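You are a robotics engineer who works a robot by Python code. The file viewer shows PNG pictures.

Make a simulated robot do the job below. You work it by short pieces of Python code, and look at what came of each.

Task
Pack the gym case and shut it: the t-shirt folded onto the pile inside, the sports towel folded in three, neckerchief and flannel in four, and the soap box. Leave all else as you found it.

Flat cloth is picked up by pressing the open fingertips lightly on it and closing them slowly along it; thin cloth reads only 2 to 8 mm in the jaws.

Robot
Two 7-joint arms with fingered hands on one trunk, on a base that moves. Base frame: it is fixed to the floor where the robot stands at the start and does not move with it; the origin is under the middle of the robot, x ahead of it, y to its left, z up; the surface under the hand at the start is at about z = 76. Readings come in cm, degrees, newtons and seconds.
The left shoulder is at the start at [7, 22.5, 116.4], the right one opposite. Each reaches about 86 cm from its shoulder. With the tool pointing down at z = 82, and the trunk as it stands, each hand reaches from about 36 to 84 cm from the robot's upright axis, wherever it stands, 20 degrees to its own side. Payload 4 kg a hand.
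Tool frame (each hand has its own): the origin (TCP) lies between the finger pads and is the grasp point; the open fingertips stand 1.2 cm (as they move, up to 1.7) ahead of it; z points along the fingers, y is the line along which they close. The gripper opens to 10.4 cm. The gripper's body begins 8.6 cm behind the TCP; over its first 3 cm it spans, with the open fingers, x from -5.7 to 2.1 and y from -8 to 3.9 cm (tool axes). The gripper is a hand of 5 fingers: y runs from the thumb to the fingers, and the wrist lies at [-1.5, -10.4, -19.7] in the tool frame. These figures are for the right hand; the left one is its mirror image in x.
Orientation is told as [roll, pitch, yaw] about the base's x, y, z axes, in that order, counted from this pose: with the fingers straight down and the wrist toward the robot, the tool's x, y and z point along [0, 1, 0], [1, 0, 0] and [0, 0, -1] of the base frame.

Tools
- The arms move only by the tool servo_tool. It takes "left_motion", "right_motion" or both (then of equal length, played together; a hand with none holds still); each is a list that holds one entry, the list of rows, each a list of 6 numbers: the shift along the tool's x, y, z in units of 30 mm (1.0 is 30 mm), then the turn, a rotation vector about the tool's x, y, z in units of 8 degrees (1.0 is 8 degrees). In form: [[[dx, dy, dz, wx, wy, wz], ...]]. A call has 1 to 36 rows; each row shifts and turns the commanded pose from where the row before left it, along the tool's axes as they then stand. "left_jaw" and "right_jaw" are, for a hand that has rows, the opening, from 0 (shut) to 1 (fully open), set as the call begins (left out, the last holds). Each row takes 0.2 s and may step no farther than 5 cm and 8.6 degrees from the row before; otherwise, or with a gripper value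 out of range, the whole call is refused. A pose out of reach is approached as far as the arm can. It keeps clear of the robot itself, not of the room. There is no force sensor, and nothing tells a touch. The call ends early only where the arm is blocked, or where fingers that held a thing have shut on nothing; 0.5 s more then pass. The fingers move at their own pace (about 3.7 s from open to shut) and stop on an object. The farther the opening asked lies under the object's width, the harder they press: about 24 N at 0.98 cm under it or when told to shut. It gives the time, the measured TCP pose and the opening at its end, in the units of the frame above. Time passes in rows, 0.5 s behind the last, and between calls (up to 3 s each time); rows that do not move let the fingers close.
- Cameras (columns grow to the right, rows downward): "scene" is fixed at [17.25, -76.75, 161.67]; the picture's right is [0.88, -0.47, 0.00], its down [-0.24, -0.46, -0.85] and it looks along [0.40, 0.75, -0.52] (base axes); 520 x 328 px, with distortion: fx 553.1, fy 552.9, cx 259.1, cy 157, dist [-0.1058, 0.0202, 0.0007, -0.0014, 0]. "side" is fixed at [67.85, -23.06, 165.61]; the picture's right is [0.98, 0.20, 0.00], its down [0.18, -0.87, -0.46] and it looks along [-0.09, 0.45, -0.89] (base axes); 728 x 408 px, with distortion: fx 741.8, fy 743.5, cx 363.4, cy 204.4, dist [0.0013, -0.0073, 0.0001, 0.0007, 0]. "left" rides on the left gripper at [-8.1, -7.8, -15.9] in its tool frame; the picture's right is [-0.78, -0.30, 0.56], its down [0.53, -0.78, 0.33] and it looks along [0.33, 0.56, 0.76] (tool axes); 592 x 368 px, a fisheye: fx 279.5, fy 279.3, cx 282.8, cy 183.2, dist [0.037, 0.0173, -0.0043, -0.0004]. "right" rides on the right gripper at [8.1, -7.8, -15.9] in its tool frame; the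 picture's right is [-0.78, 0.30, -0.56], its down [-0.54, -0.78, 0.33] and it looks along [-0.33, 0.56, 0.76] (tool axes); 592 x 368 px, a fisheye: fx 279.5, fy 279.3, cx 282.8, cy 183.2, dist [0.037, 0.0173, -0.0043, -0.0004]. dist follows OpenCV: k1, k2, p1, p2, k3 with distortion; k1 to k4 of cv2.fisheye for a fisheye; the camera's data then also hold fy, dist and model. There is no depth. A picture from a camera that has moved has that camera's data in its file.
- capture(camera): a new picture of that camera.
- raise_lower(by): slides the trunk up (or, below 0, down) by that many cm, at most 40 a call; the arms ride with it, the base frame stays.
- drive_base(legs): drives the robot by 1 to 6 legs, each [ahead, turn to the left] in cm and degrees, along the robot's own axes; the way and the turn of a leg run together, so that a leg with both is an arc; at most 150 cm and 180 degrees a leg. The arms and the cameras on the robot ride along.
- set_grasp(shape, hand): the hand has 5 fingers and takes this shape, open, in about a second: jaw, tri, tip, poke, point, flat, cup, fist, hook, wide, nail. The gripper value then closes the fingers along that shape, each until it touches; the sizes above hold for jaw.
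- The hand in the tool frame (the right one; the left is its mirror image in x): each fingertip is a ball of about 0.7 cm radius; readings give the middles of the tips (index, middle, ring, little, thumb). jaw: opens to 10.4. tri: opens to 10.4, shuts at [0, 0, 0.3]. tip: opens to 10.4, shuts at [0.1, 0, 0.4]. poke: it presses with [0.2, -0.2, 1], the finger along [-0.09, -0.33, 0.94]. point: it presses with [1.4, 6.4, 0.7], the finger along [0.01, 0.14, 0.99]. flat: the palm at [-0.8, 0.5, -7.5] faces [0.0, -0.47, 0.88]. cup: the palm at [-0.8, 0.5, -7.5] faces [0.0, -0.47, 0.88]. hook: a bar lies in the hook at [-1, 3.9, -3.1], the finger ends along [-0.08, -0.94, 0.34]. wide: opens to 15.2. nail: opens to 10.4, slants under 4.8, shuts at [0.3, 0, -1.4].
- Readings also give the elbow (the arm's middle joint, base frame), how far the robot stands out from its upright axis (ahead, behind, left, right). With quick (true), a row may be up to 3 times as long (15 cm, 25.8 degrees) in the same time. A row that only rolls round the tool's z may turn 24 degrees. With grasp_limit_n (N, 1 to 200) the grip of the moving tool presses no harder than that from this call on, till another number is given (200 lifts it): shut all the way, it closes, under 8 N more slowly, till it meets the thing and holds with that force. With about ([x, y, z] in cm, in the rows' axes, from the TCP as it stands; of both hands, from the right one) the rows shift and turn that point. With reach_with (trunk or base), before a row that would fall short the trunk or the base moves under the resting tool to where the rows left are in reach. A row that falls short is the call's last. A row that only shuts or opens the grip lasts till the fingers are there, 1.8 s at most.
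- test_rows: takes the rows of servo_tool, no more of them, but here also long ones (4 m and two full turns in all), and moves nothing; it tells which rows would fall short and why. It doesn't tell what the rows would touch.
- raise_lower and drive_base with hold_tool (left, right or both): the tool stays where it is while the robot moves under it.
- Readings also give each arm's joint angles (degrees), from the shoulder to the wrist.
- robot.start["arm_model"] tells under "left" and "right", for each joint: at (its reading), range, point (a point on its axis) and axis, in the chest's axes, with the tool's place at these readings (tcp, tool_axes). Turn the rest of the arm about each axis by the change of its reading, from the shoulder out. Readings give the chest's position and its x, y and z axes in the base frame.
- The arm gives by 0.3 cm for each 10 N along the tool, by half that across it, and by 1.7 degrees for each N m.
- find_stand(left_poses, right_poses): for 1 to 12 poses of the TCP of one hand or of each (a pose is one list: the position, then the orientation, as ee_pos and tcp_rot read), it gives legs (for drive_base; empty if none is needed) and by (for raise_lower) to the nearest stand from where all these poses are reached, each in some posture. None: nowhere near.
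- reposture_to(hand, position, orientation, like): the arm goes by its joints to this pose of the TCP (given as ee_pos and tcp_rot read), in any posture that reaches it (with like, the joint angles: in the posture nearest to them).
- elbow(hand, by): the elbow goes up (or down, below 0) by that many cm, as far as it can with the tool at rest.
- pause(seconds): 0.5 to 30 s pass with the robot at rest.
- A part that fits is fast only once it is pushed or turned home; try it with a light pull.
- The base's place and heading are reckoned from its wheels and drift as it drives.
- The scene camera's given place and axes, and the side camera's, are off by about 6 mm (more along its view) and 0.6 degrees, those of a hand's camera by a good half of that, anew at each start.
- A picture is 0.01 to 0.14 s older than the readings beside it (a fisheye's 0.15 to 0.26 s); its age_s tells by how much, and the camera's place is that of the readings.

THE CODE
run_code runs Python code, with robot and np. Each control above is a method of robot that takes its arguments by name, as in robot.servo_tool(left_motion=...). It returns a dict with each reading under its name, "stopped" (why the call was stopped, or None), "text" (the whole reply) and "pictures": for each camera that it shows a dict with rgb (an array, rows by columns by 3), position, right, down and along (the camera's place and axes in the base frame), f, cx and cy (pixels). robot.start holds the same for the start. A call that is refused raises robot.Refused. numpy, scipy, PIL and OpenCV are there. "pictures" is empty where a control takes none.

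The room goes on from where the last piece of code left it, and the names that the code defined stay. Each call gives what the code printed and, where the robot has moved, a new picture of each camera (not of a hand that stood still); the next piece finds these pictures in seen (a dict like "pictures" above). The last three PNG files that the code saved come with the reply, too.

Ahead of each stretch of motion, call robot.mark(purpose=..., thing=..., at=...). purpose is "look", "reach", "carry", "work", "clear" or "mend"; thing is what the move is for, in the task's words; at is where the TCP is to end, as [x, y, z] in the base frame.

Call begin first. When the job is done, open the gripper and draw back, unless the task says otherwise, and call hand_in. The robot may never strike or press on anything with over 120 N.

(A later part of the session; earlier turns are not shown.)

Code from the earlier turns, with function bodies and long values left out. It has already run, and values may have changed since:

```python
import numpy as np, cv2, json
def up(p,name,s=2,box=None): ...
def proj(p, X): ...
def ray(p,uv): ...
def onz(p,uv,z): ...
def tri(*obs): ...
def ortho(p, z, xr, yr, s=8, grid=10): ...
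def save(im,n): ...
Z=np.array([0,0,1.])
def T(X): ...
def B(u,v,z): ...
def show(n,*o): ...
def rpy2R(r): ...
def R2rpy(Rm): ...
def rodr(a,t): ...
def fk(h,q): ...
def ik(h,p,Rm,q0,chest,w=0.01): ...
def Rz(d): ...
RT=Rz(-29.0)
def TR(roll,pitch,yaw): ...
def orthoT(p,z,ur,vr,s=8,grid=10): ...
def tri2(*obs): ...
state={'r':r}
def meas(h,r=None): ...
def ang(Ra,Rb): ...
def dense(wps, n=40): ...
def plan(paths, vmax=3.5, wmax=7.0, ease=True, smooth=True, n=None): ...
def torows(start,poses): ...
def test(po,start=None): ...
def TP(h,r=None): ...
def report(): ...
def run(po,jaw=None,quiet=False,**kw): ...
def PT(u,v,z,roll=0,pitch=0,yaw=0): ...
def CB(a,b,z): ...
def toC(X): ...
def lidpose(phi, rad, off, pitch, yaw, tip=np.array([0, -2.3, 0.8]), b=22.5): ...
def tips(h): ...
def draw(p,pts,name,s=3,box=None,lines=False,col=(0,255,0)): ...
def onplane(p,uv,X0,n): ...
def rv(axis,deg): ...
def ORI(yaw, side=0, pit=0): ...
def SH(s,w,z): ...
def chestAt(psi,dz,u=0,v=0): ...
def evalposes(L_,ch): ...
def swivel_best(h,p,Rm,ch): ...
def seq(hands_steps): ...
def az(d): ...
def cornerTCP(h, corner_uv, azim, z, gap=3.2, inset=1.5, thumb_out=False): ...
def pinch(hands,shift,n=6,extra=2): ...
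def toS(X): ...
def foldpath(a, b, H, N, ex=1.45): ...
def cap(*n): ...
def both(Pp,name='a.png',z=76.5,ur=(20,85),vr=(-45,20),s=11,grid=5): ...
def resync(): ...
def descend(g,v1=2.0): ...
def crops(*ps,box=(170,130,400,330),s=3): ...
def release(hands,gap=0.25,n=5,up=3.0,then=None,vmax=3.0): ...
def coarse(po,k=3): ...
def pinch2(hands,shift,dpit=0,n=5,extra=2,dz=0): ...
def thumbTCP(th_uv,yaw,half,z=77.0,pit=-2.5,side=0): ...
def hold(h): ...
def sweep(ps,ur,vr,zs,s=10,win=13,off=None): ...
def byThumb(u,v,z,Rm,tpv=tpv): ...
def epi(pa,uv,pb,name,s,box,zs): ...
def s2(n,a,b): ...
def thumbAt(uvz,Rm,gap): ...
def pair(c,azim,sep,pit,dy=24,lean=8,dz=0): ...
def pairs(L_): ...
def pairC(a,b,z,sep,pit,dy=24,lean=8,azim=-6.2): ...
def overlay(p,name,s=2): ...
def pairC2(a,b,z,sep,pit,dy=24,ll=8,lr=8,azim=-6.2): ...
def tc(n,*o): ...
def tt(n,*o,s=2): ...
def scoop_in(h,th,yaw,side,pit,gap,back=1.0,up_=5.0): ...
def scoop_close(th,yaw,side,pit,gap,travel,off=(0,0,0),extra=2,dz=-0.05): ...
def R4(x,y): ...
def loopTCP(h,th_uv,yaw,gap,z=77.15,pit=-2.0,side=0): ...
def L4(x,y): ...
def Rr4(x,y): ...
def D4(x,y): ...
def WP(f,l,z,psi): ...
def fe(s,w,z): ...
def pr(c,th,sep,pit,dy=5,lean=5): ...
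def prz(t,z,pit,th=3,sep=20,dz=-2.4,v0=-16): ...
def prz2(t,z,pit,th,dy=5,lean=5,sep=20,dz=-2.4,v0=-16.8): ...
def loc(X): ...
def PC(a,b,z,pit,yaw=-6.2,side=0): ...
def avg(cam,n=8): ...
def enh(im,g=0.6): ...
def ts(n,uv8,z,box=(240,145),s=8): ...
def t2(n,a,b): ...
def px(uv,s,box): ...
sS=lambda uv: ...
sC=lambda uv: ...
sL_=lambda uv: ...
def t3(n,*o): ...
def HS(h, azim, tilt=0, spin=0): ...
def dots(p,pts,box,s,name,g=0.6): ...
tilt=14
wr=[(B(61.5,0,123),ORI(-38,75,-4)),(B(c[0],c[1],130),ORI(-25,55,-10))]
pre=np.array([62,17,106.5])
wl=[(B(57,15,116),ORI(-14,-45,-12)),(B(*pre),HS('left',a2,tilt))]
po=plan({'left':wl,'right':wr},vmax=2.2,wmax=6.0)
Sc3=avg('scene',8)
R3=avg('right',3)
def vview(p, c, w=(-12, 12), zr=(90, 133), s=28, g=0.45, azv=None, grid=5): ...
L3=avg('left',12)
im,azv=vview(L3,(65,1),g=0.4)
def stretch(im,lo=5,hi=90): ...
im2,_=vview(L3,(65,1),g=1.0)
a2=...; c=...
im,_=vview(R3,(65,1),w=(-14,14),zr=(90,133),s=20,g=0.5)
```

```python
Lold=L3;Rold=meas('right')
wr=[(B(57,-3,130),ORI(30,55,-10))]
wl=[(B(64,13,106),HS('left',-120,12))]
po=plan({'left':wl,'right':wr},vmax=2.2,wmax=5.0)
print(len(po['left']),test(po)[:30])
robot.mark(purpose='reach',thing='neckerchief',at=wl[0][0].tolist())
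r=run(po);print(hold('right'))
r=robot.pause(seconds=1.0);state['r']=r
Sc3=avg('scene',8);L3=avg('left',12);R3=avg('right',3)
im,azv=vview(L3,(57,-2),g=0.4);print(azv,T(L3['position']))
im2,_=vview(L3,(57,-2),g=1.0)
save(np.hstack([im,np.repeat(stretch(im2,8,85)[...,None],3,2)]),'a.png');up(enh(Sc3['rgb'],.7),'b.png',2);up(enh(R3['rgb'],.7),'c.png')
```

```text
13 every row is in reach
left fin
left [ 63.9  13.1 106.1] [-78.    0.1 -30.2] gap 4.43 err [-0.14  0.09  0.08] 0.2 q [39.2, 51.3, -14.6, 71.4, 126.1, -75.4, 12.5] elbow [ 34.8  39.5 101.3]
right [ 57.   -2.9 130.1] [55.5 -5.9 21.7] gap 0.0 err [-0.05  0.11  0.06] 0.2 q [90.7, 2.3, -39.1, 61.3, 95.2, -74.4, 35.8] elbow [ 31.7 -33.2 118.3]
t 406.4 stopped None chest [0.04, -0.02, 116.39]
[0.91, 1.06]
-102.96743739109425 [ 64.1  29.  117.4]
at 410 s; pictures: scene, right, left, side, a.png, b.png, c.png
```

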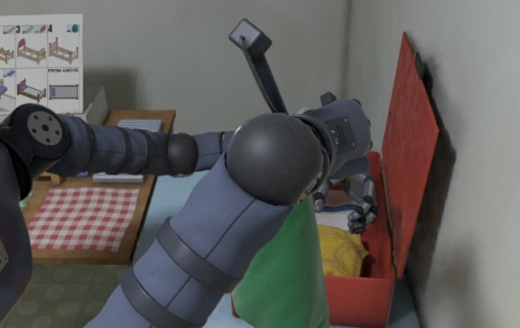

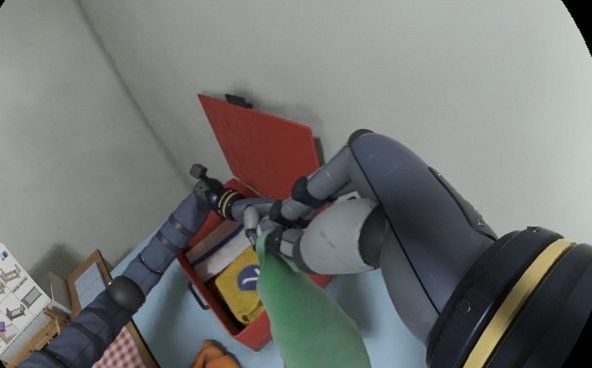

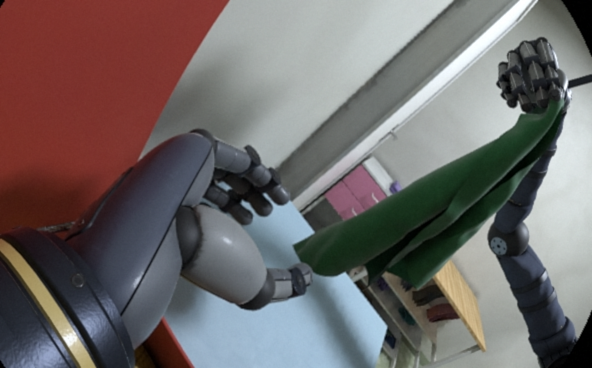

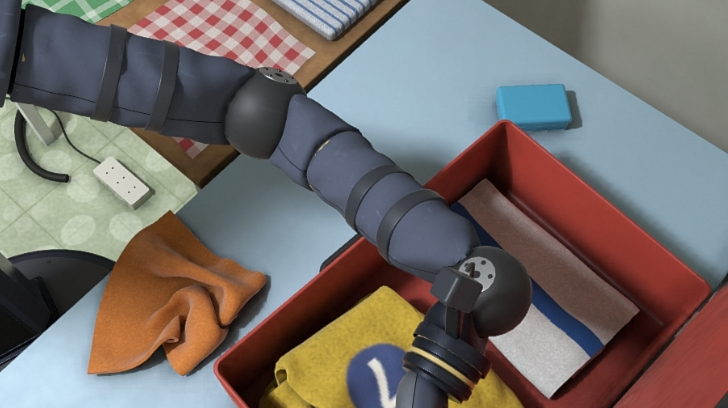

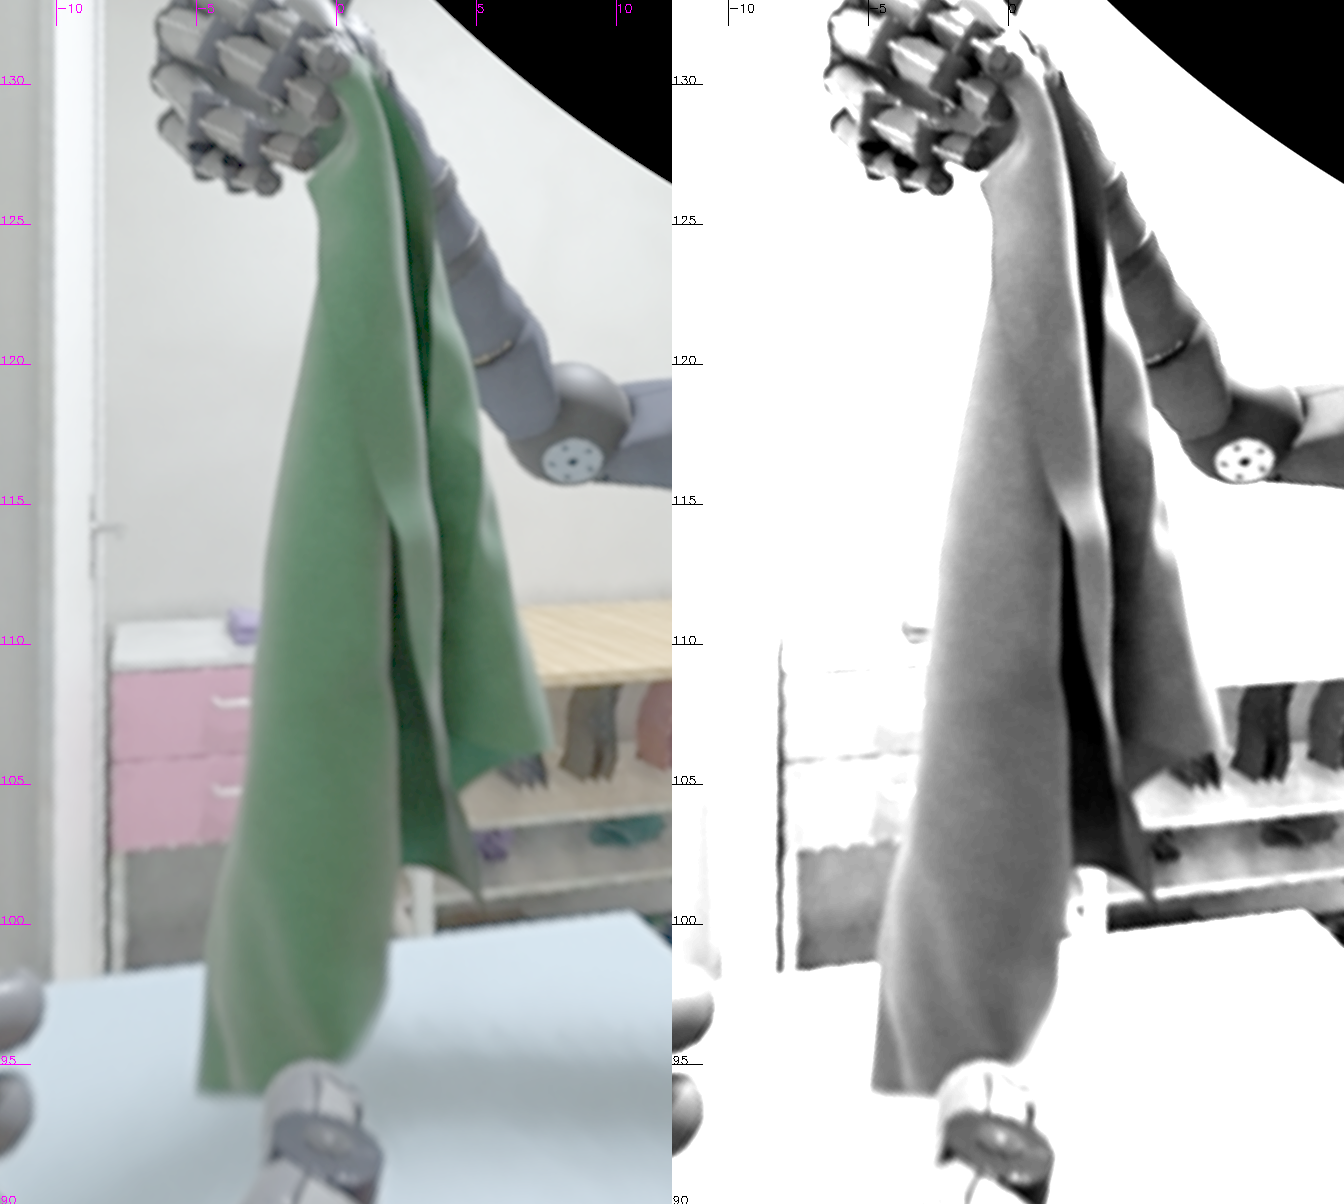

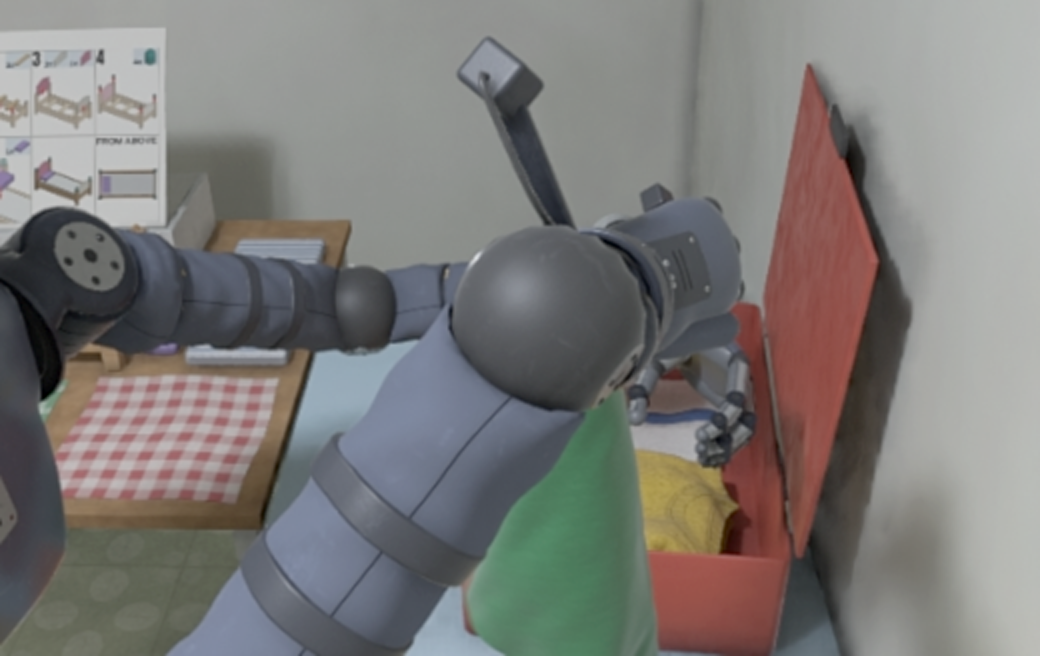

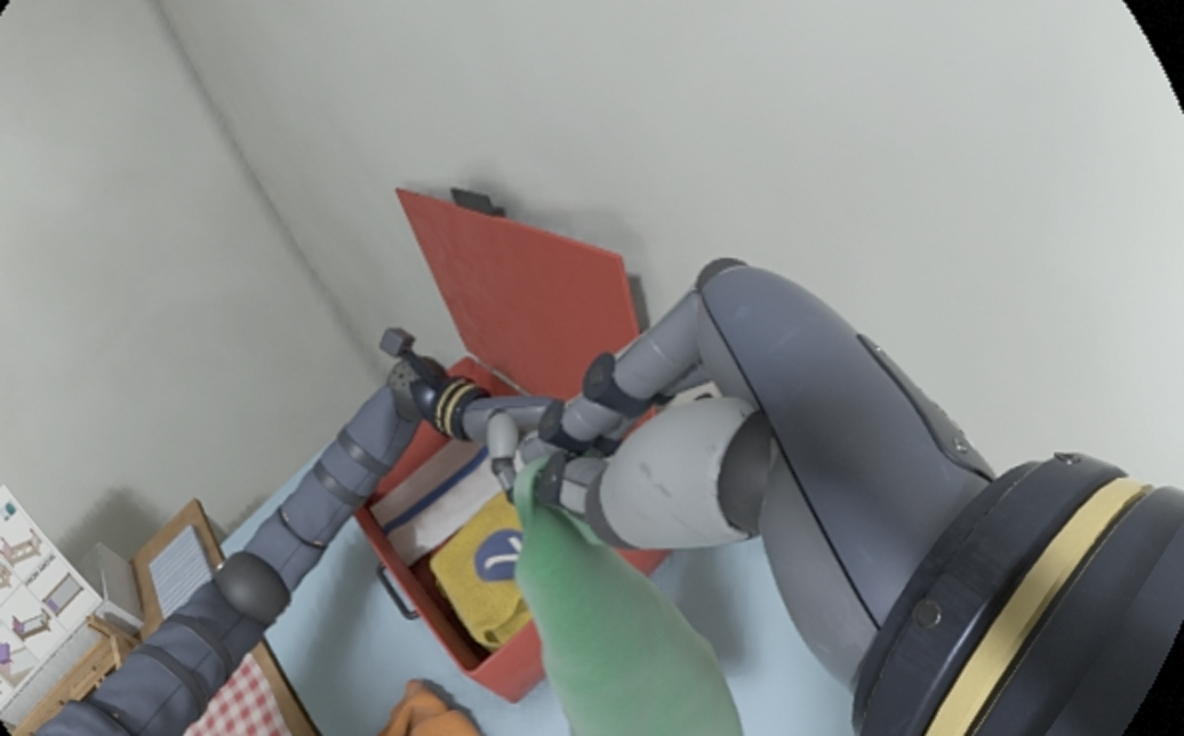

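```python
def moved(p,old,new):
    Rr=new[1]@old[1].T;q=dict(p)
    q['position']=new[0]+Rr@(np.array(p['position'])-old[0])
    for k in ('right','down','along'): q[k]=Rr@np.array(p[k])
    return q
Lm_=moved(Lold,Rold,meas('right'))
def vpt(p,c,xz,azv=None):
    c=np.array(c,float);cp=RT.T@np.array(p['position'])
    if azv is None: azv=np.degrees(np.arctan2(c[1]-cp[1],c[0]-cp[0]))
    X=np.array([c[0],c[1],0])+xz[0]*az(azv-90)+xz[1]*Z
    return np.array(proj(p,RT@X)).ravel()
def f1(pxy): return vpt(Lold,(65,1),(pxy[0]/28-12,133-pxy[1]/28))
def f2(pxy): return vpt(L3,(57,-2),(pxy[0]/28-12,133-pxy[1]/28))
A1={'Esil':(335,828),'lf':(380,952),'lf2':(345,975),'Ltip':(140,943),'notch':(270,940),'notch2':(275,985),'bot':(408,1104),'Rtip':(566,930),'R2':(535,955)}
A2={'Esil':(552,750),'Ein':(450,745),'tip':(484,905),'BL':(198,1090),'BR':(385,1000),'B2':(345,1060),'fl':(402,865),'fl2':(440,868)}
for k2,b in A2.items():
    out=[]
    for k1,a in A1.items():
        X,e=tri((Lm_,f1(a)),(L3,f2(b)))
        if e[0]<0.8: out.append((k1,T(X).tolist(),e[0]))
    print(k2,out)
print(T(Lm_['position']),T(L3['position']))
im,_=vview(Lold,(65,1),w=(-9,9),zr=(92,118),s=36,g=1);im2,_=vview(L3,(57,-2),w=(-7,9),zr=(92,118),s=36,g=1)
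save(np.hstack([stretch(im,15,55),stretch(im2,5,70)]),'a.png')
```

```text
Esil [('Esil', [49.5, -0.7, 106.4], 0.38), ('lf', [48.1, -2.0, 104.8], 0.74), ('Rtip', [46.7, -6.2, 104.4], 0.45), ('R2', [46.9, -5.5, 104.2], 0.02)]
Ein [('Esil', [52.6, -1.7, 105.7], 0.44), ('Rtip', [50.1, -8.2, 103.2], 0.54)]
tip [('lf2', [51.8, -1.4, 100.8], 0.41), ('Ltip', [53.4, 4.1, 102.7], 0.71), ('notch', [52.6, 0.7, 101.8], 0.26), ('notch2', [52.2, 0.4, 101.1], 0.21), ('bot', [50.4, -3.4, 98.6], 0.56)]
BL [('lf2', [61.9, -3.7, 94.1], 0.42), ('notch', [62.1, -0.7, 96.1], 0.23), ('notch2', [61.8, -1.1, 95.0], 0.41)]
BR [('Ltip', [56.7, 4.2, 100.6], 0.51), ('notch', [56.2, 0.4, 99.3], 0.62), ('notch2', [55.8, -0.0, 98.4], 0.1), ('bot', [54.3, -4.5, 95.1], 0.26)]
B2 [('Ltip', [58.1, 4.4, 99.4], 0.21), ('notch2', [57.4, -0.0, 97.0], 0.47), ('bot', [56.1, -4.8, 93.2], 0.16)]
fl [('lf', [53.9, -3.4, 100.8], 0.35), ('R2', [53.0, -8.2, 99.5], 0.69)]
fl2 [('lf', [52.7, -3.0, 101.1], 0.03), ('lf2', [52.8, -2.1, 101.0], 0.49), ('notch', [53.5, 0.2, 102.1], 0.58)]
[ 25.8   4.3 118.3] [ 64.1  29.  117.4]
at 410 s; pictures: a.png
```

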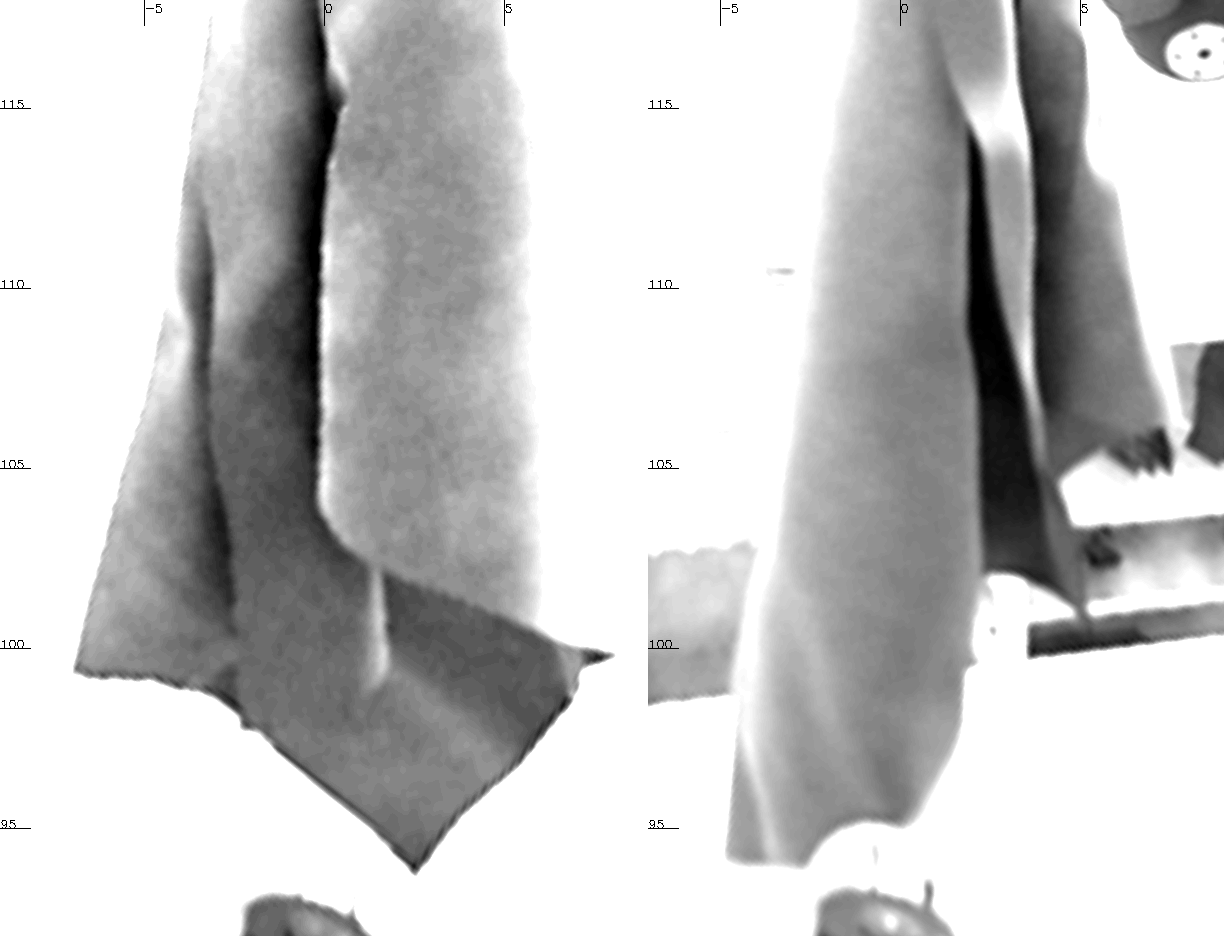

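```python
L2v=L3;R2v=meas('right')
dy=-25;cnew=np.array([63,-3,130.]);cold=T(R2v[0])
mp=lambda x:cnew+Rz(dy)@(np.array(x)-cold)
Fp=mp((52.2,0.4,101.1));Gc=mp((53.1,-1.7,103.2));a2=-57+dy
print(Fp,Gc)
pre=Gc-az(a2)*9.5+Z*0.8
wr=[(B(*cnew),ORI(30+dy,55,-10))]
wl=[(B(*pre),HS('left',a2,4))]
po=plan({'left':wl,'right':wr},vmax=1.6,wmax=4.5)
ex={'right':po['right']+[po['right'][-1]]*3,'left':po['left']+[(B(*(pre+(Gc-pre)*k/3)),HS('left',a2,4)) for k in (1,2,3)]}
print(len(po['left']),test(ex)[:200])
robot.mark(purpose='reach',thing='neckerchief',at=B(*Gc).tolist())
r=run(po,{'left':0.29});print(hold('right'))
r=robot.pause(seconds=1.0);state['r']=r
L3=avg('left',12)
im,azv=vview(L3,Gc,w=(-11,11),zr=(90,122),s=32,g=0.4);print(azv,T(L3['position']))
im2,_=vview(L3,Gc,w=(-11,11),zr=(90,122),s=32,g=1.0)
save(np.hstack([im,np.repeat(stretch(im2,8,70)[...,None],3,2)]),'a.png')
```

```text
[ 60.13499366   1.97712153 101.        ] [ 60.06317232  -0.30648126 103.1       ]
10 every row is in reach
left fingertips at the last pose, as now bent (base frame): [[54.9, -30.7, 103.7], [55.0, -30.6, 102.0], [55.1, -30.1, 100.4], [55.8, -29.0, 99.1], [49.5, -28.4, 103.1]]
right fi
left [ 58.6   9.2 104. ] [-85.8  -0.1   7.7] gap 3.05 err [-0.15  0.12  0.06] 0.4 q [0.4, 78.2, -17.5, 119.9, 115.2, 7.1, 43.8] elbow [ 24.5  49.7 109.1]
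right [ 62.9  -2.9 130.1] [55.5 -5.7 -3.2] gap 0.0 err [-0.06  0.15  0.07] 0.1 q [93.5, 4.5, -49.0, 67.6, 75.6, -62.2, 62.9] elbow [ 31.3 -34.2 119.7]
t 416.1 stopped None chest [0.02, -0.03, 116.41]
[1.01, 1.1]
-64.55047228841276 [ 48.8  23.3 113.3]
at 419 s; pictures: scene, right, left, side, a.png
```

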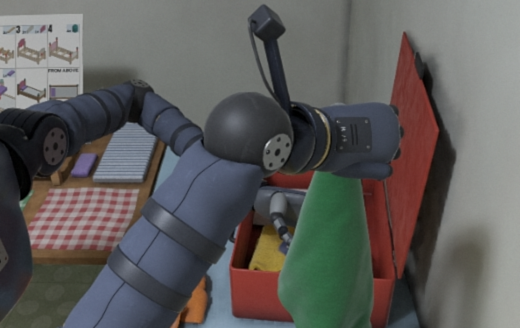

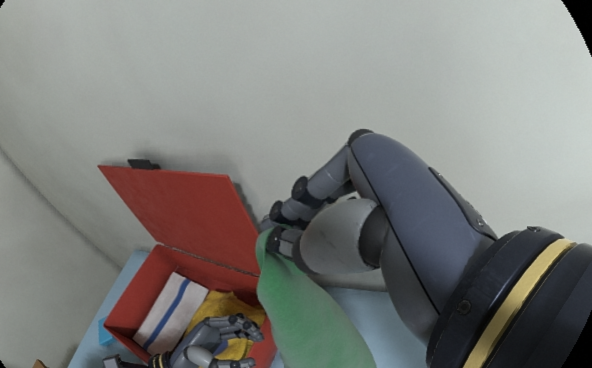

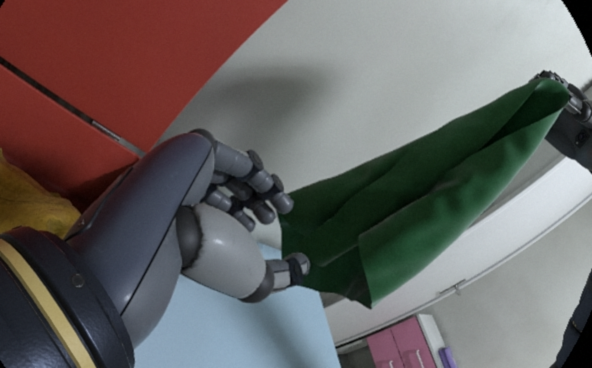

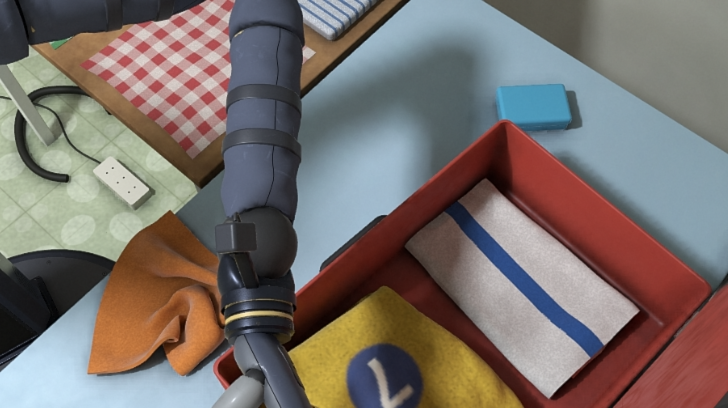

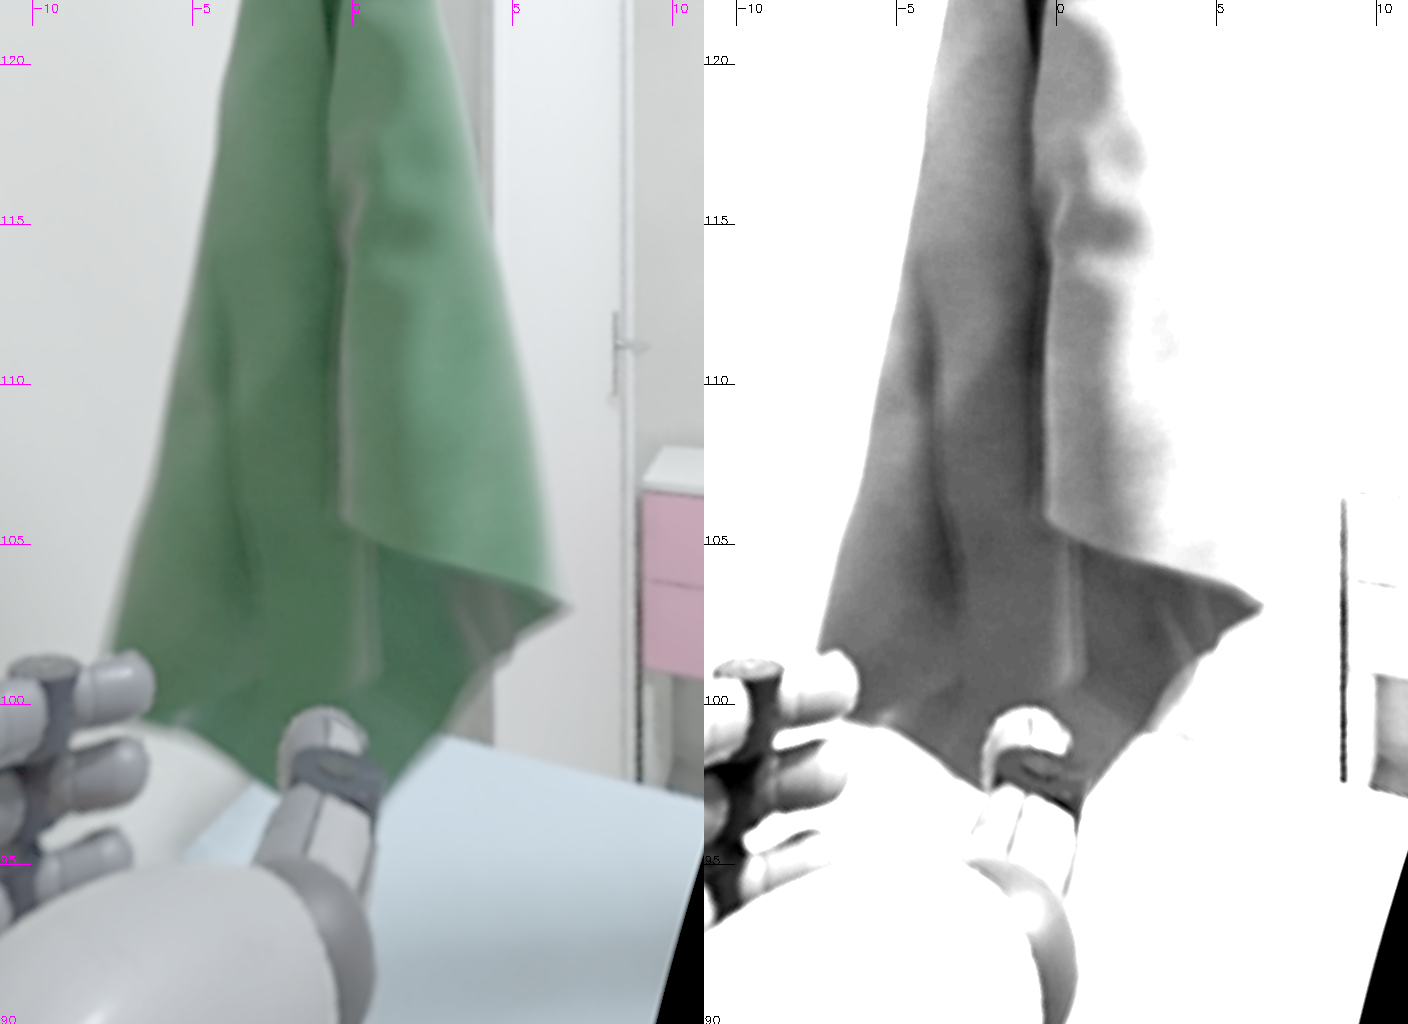

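```python
L3=avg('left',25)
Lm1=moved(Lold,Rold,meas('right'));Lm2=moved(L2v,R2v,meas('right'))
def vfloat(p,c,w,zr,s,azv=None):
    c=np.array(c,float);cp=RT.T@np.array(p['position'])
    if azv is None: azv=np.degrees(np.arctan2(c[1]-cp[1],c[0]-cp[0]))
    xs=np.arange(w[0],w[1],1/s);zs=np.arange(zr[1],zr[0],-1/s)
    X=np.array([c[0],c[1],0])+xs[None,:,None]*az(azv-90)+zs[:,None,None]*Z
    uv=np.array(proj(p,X.reshape(-1,3)@RT.T)).reshape(len(zs),len(xs),2).astype(np.float32)
    g=p['rgb'].astype(np.float32);g=g[...,1]+0.7*(g[...,0]+g[...,2])
    return cv2.remap(g,uv[...,0],uv[...,1],cv2.INTER_CUBIC),azv
ims=[]
for p in (Lm1,L3,Lm2):
    g,a_v=vfloat(p,Gc,(-7,5),(95,116),40);print(a_v,T(p['position']))
    lo,hi=np.percentile(g[200:600,120:300],[0.5,90]);im=np.clip((g-lo)/(hi-lo+10)*255,0,255).astype(np.uint8)
    im=np.repeat(im[...,None],3,2).copy()
    for x in range(-6,5,2): cv2.putText(im,str(x),((x+7)*40,12),0,0.4,(255,0,255));cv2.line(im,((x+7)*40,0),((x+7)*40,22),(255,0,255))
    for z in range(96,116,2): cv2.putText(im,str(z),(0,(116-z)*40),0,0.4,(255,0,255));cv2.line(im,(0,(116-z)*40),(30,(116-z)*40),(255,0,255))
    ims.append(im)
save(np.hstack(ims),'a.png')
```

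```text
-37.4001855507315 [ 37.7  16.8 118.4]
-64.55047228841276 [ 48.8  23.3 113.3]
-134.30182791855043 [ 82.8  23.  117.2]
at 420 s; pictures: a.png
```

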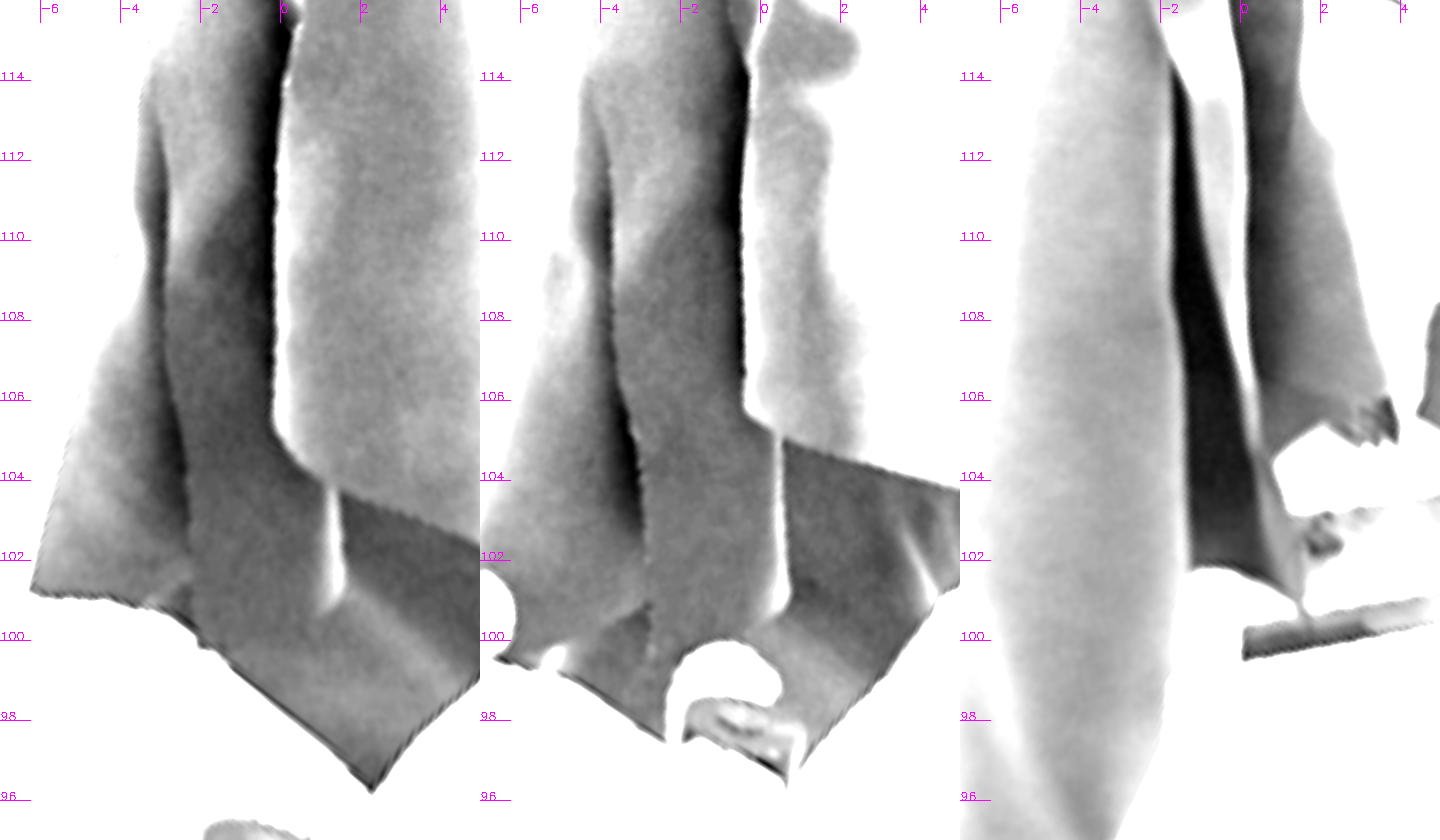

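```python
a2=-102;Gf=np.array([60.9,1.3,103.4]);Rl=HS('left',a2,4)
po=plan({'left':[(B(*(Gf-az(a2)*5.5+Z*0.3)),HS('left',-96,4)),(B(*(Gf-az(a2)*2.6+Z*0.1)),Rl)]},vmax=1.2,wmax=4)
print(len(po['left']))
robot.mark(purpose='reach',thing='neckerchief',at=B(*Gf).tolist())
r=run(po,{'left':0.26});print(hold('right'))
L4_=avg('left',20);R4_=avg('right',6)
def closeview(p,c,w=(-8,5),zr=(96,114),s=50,name='a.png',azv=None,pc=(0.5,90)):
    g,a_v=vfloat(p,c,w,zr,s,azv);print('view az',round(a_v,1),T(p['position']))
    im,_=vview(p,c,w,zr,s,0.45,azv,2)
    m=(im[...,1].astype(int)-im[...,0]>20)
    lo,hi=np.percentile(g[m],pc);g2=np.clip((g-lo)/(hi-lo+10)*255,0,255).astype(np.uint8)
    save(np.hstack([im,np.repeat(g2[...,None],3,2)]),name)
closeview(L4_,Gf);up(enh(R4_['rgb']),'b.png',5,(120,220,400,368))
```

```text
7
left [ 61.3   4.  103.5] [-86.1   0.  -12.2] gap 2.89 err [-0.11  0.14  0.04] 0.2 q [19.0, 49.3, -12.3, 99.6, 115.6, -37.0, 28.7] elbow [29.1 40.6 96.3]
right [ 62.9  -2.8 130.1] [55.4 -5.7 -3.2] gap 0.0 err [-0.08  0.17  0.06] 0.0 q [93.6, 4.5, -49.0, 67.5, 75.7, -62.3, 62.8] elbow [ 31.3 -34.2 119.7]
t 421.8 stopped None chest [0.03, -0.01, 116.32]
[1.01, 1.1]
view az -78.5 [ 57.   20.5 112.8]
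at 422 s; pictures: scene, left, side, a.png, b.png
```

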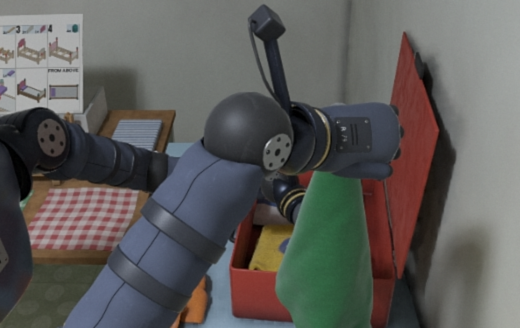

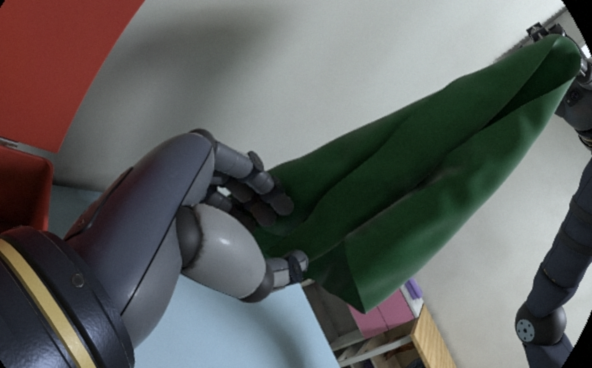

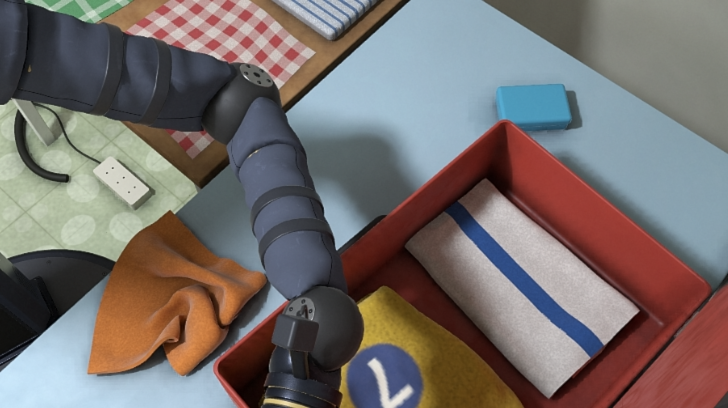

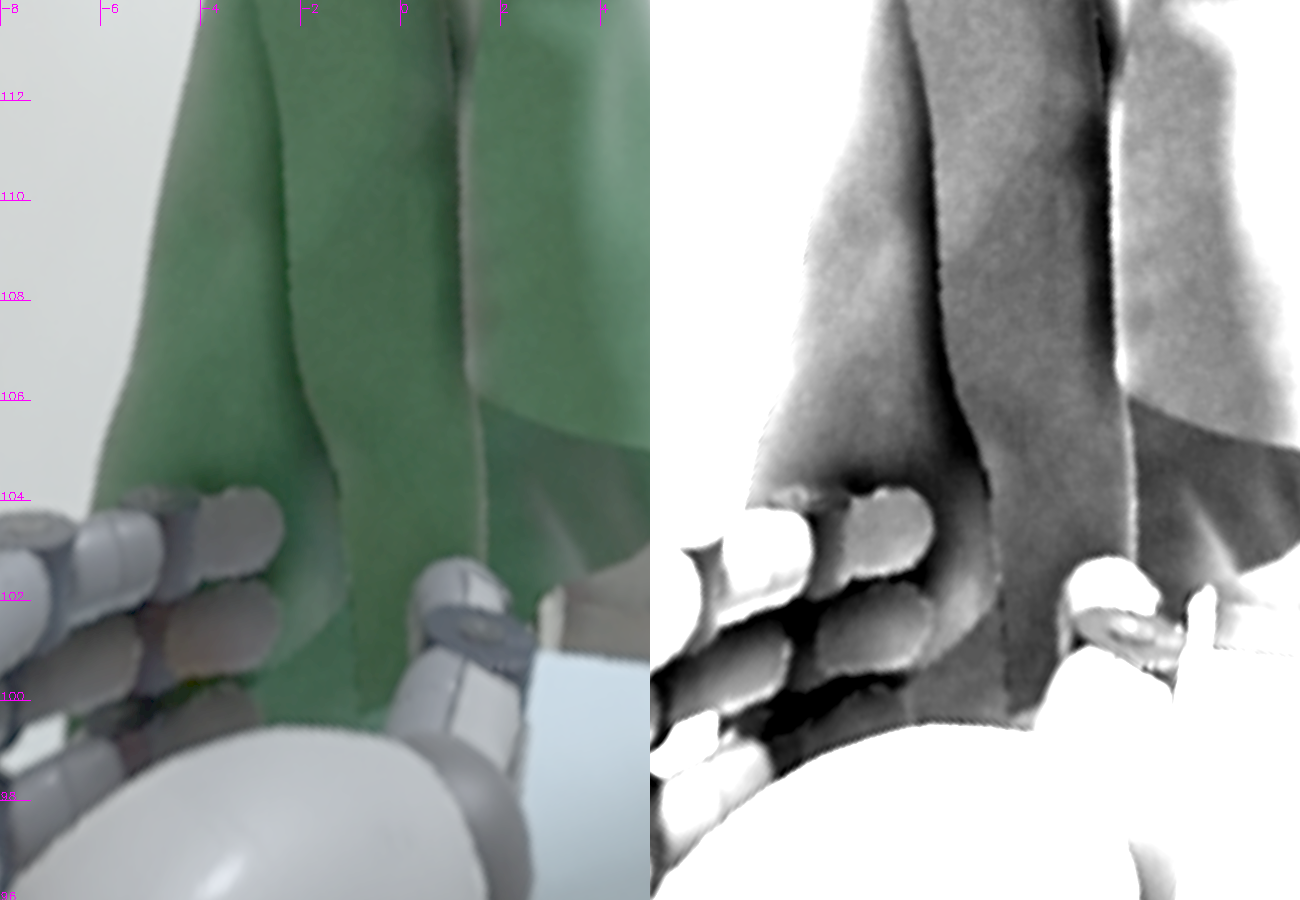

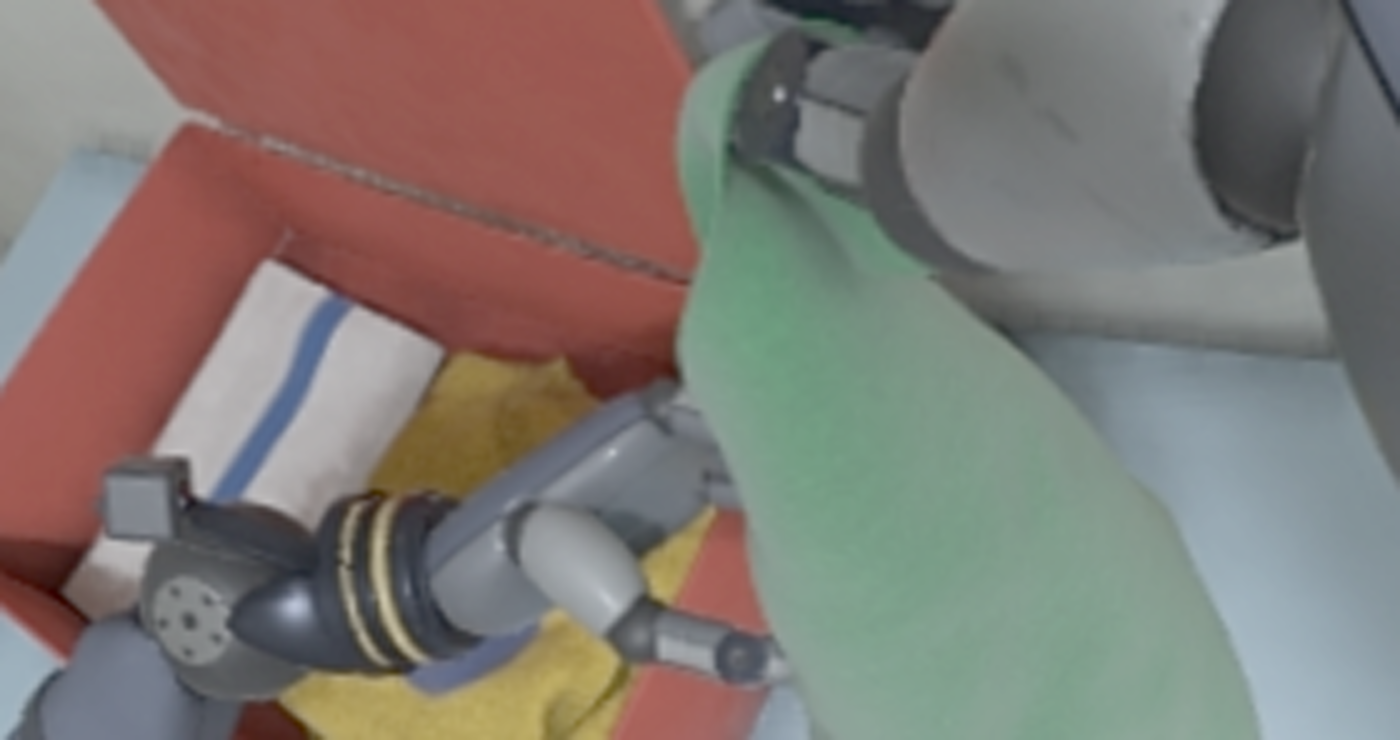

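```python
a2=-110;Gf=np.array([60.1,1.25,103.3]);Rl=HS('left',a2,4)
po=plan({'left':[(B(*Gf),Rl)]},vmax=0.7,wmax=3)
robot.mark(purpose='reach',thing='neckerchief',at=B(*Gf).tolist())
r=run(po,{'left':0.22});print(hold('right'))
L4_=avg('left',20)
closeview(L4_,Gf)
```

```text
left [ 60.    1.4 103.4] [-86.2   0.  -20.1] gap 2.24 err [-0.08  0.13  0.08] 0.2 q [23.8, 45.4, -15.0, 96.0, 117.6, -44.7, 25.3] elbow [30.8 38.3 95.6]
right [ 62.9  -2.8 130.1] [55.4 -5.7 -3.2] gap 0.0 err [-0.08  0.17  0.06] 0.0 q [93.6, 4.5, -49.0, 67.5, 75.7, -62.3, 62.8] elbow [ 31.3 -34.2 119.7]
t 423.1 stopped None chest [0.03, 0.0, 116.32]
[1.01, 1.1]
view az -82.9 [ 58.   18.4 112.6]
at 423 s; pictures: scene, left, side, a.png
```

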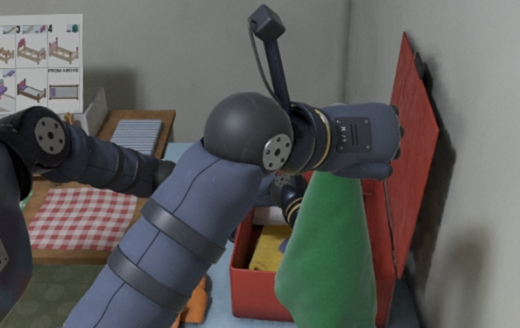

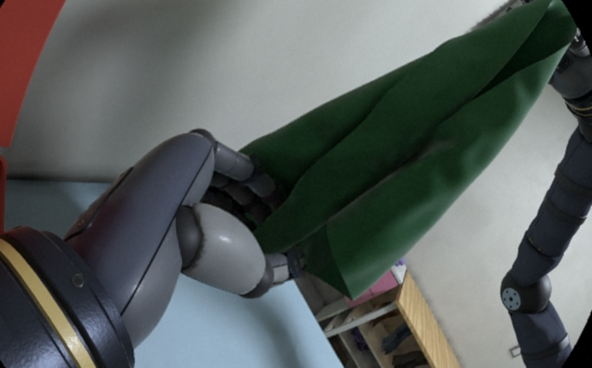

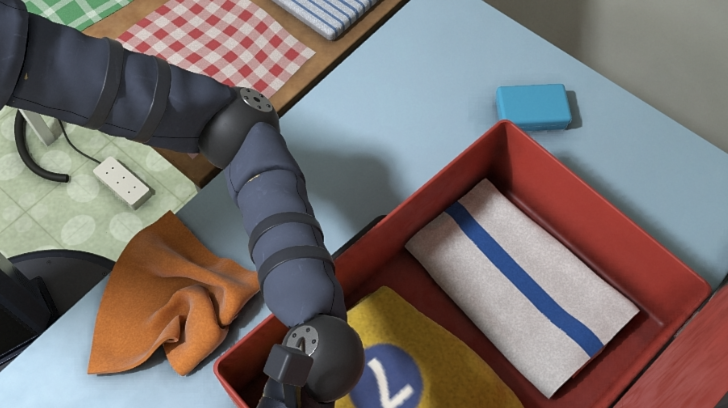

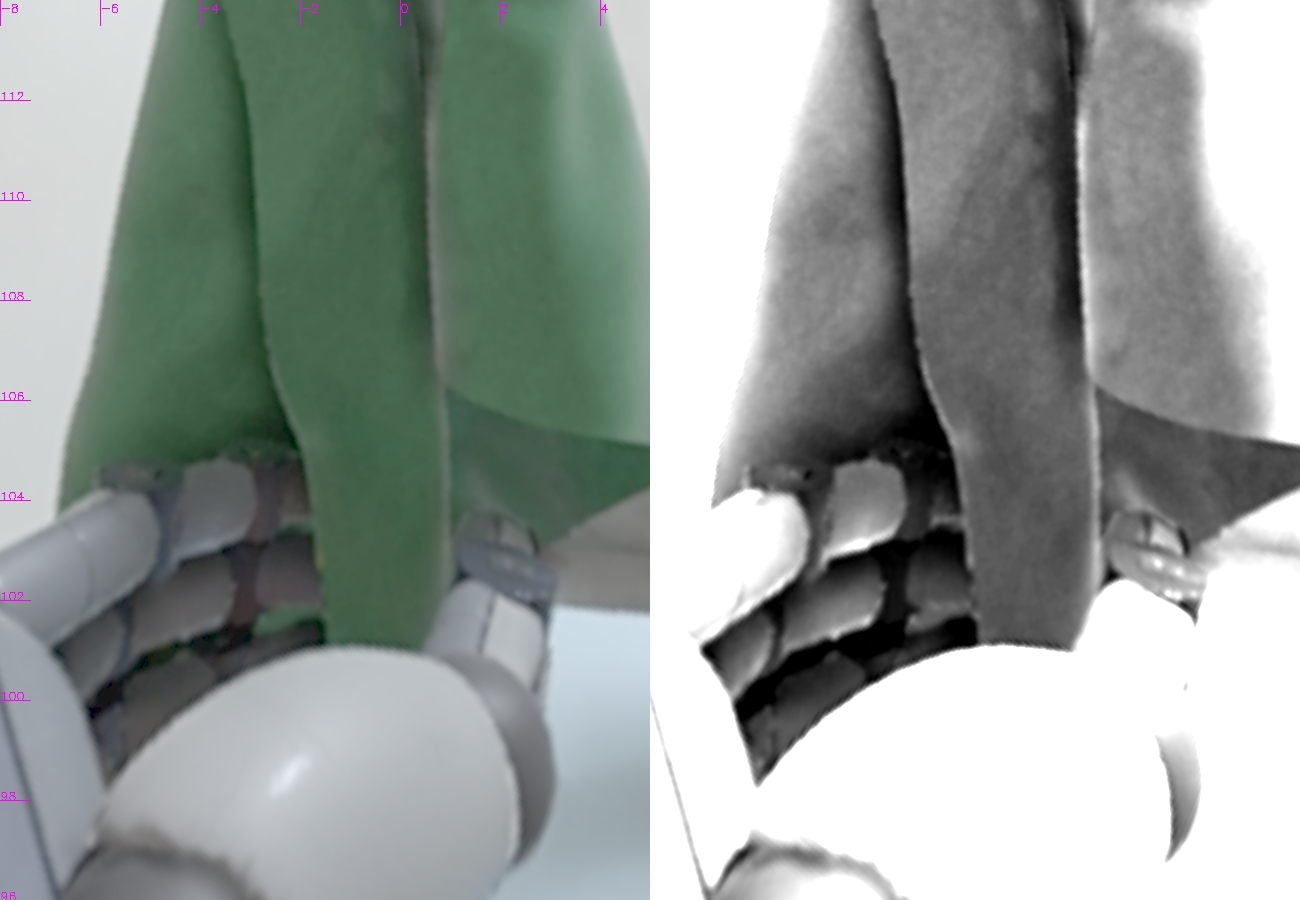

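```python
g=(B(*(Gf+az(a2+90)*0.3-az(a2)*0.2)),Rl)
robot.mark(purpose='work',thing='neckerchief',at=g[0].tolist())
r=run({'left':[g]*7},{'left':0.0});print(hold('left'),r['left_fingertips'])
L4_=avg('left',20)
closeview(L4_,Gf)
```

```text
left [ 60.4   1.4 103.3] [-86.2   0.1 -20.1] gap 0.0 err [-0.09  0.05  0.03] 0.2 q [24.3, 45.1, -15.2, 95.2, 117.6, -45.1, 25.0] elbow [31.  38.1 95.6]
right [ 62.9  -2.8 130. ] [55.4 -5.6 -3.2] gap 0.0 err [-0.07  0.17  0.05] 0.1 q [93.6, 4.5, -49.0, 67.5, 75.7, -62.3, 62.8] elbow [ 31.3 -34.2 119.7]
t 424.8 stopped None chest [0.04, -0.01, 116.32]
[1.14, 1.04] [[-0.74, 0.43, 0.48], [0.86, 0.16, 0.48], [2.83, 0.02, -0.07], [4.23, 0.24, -1.18], [0.01, -0.42, 0.32]]
view az -84.0 [ 58.3  18.4 112.6]
at 426 s; pictures: scene, left, side, a.png
```

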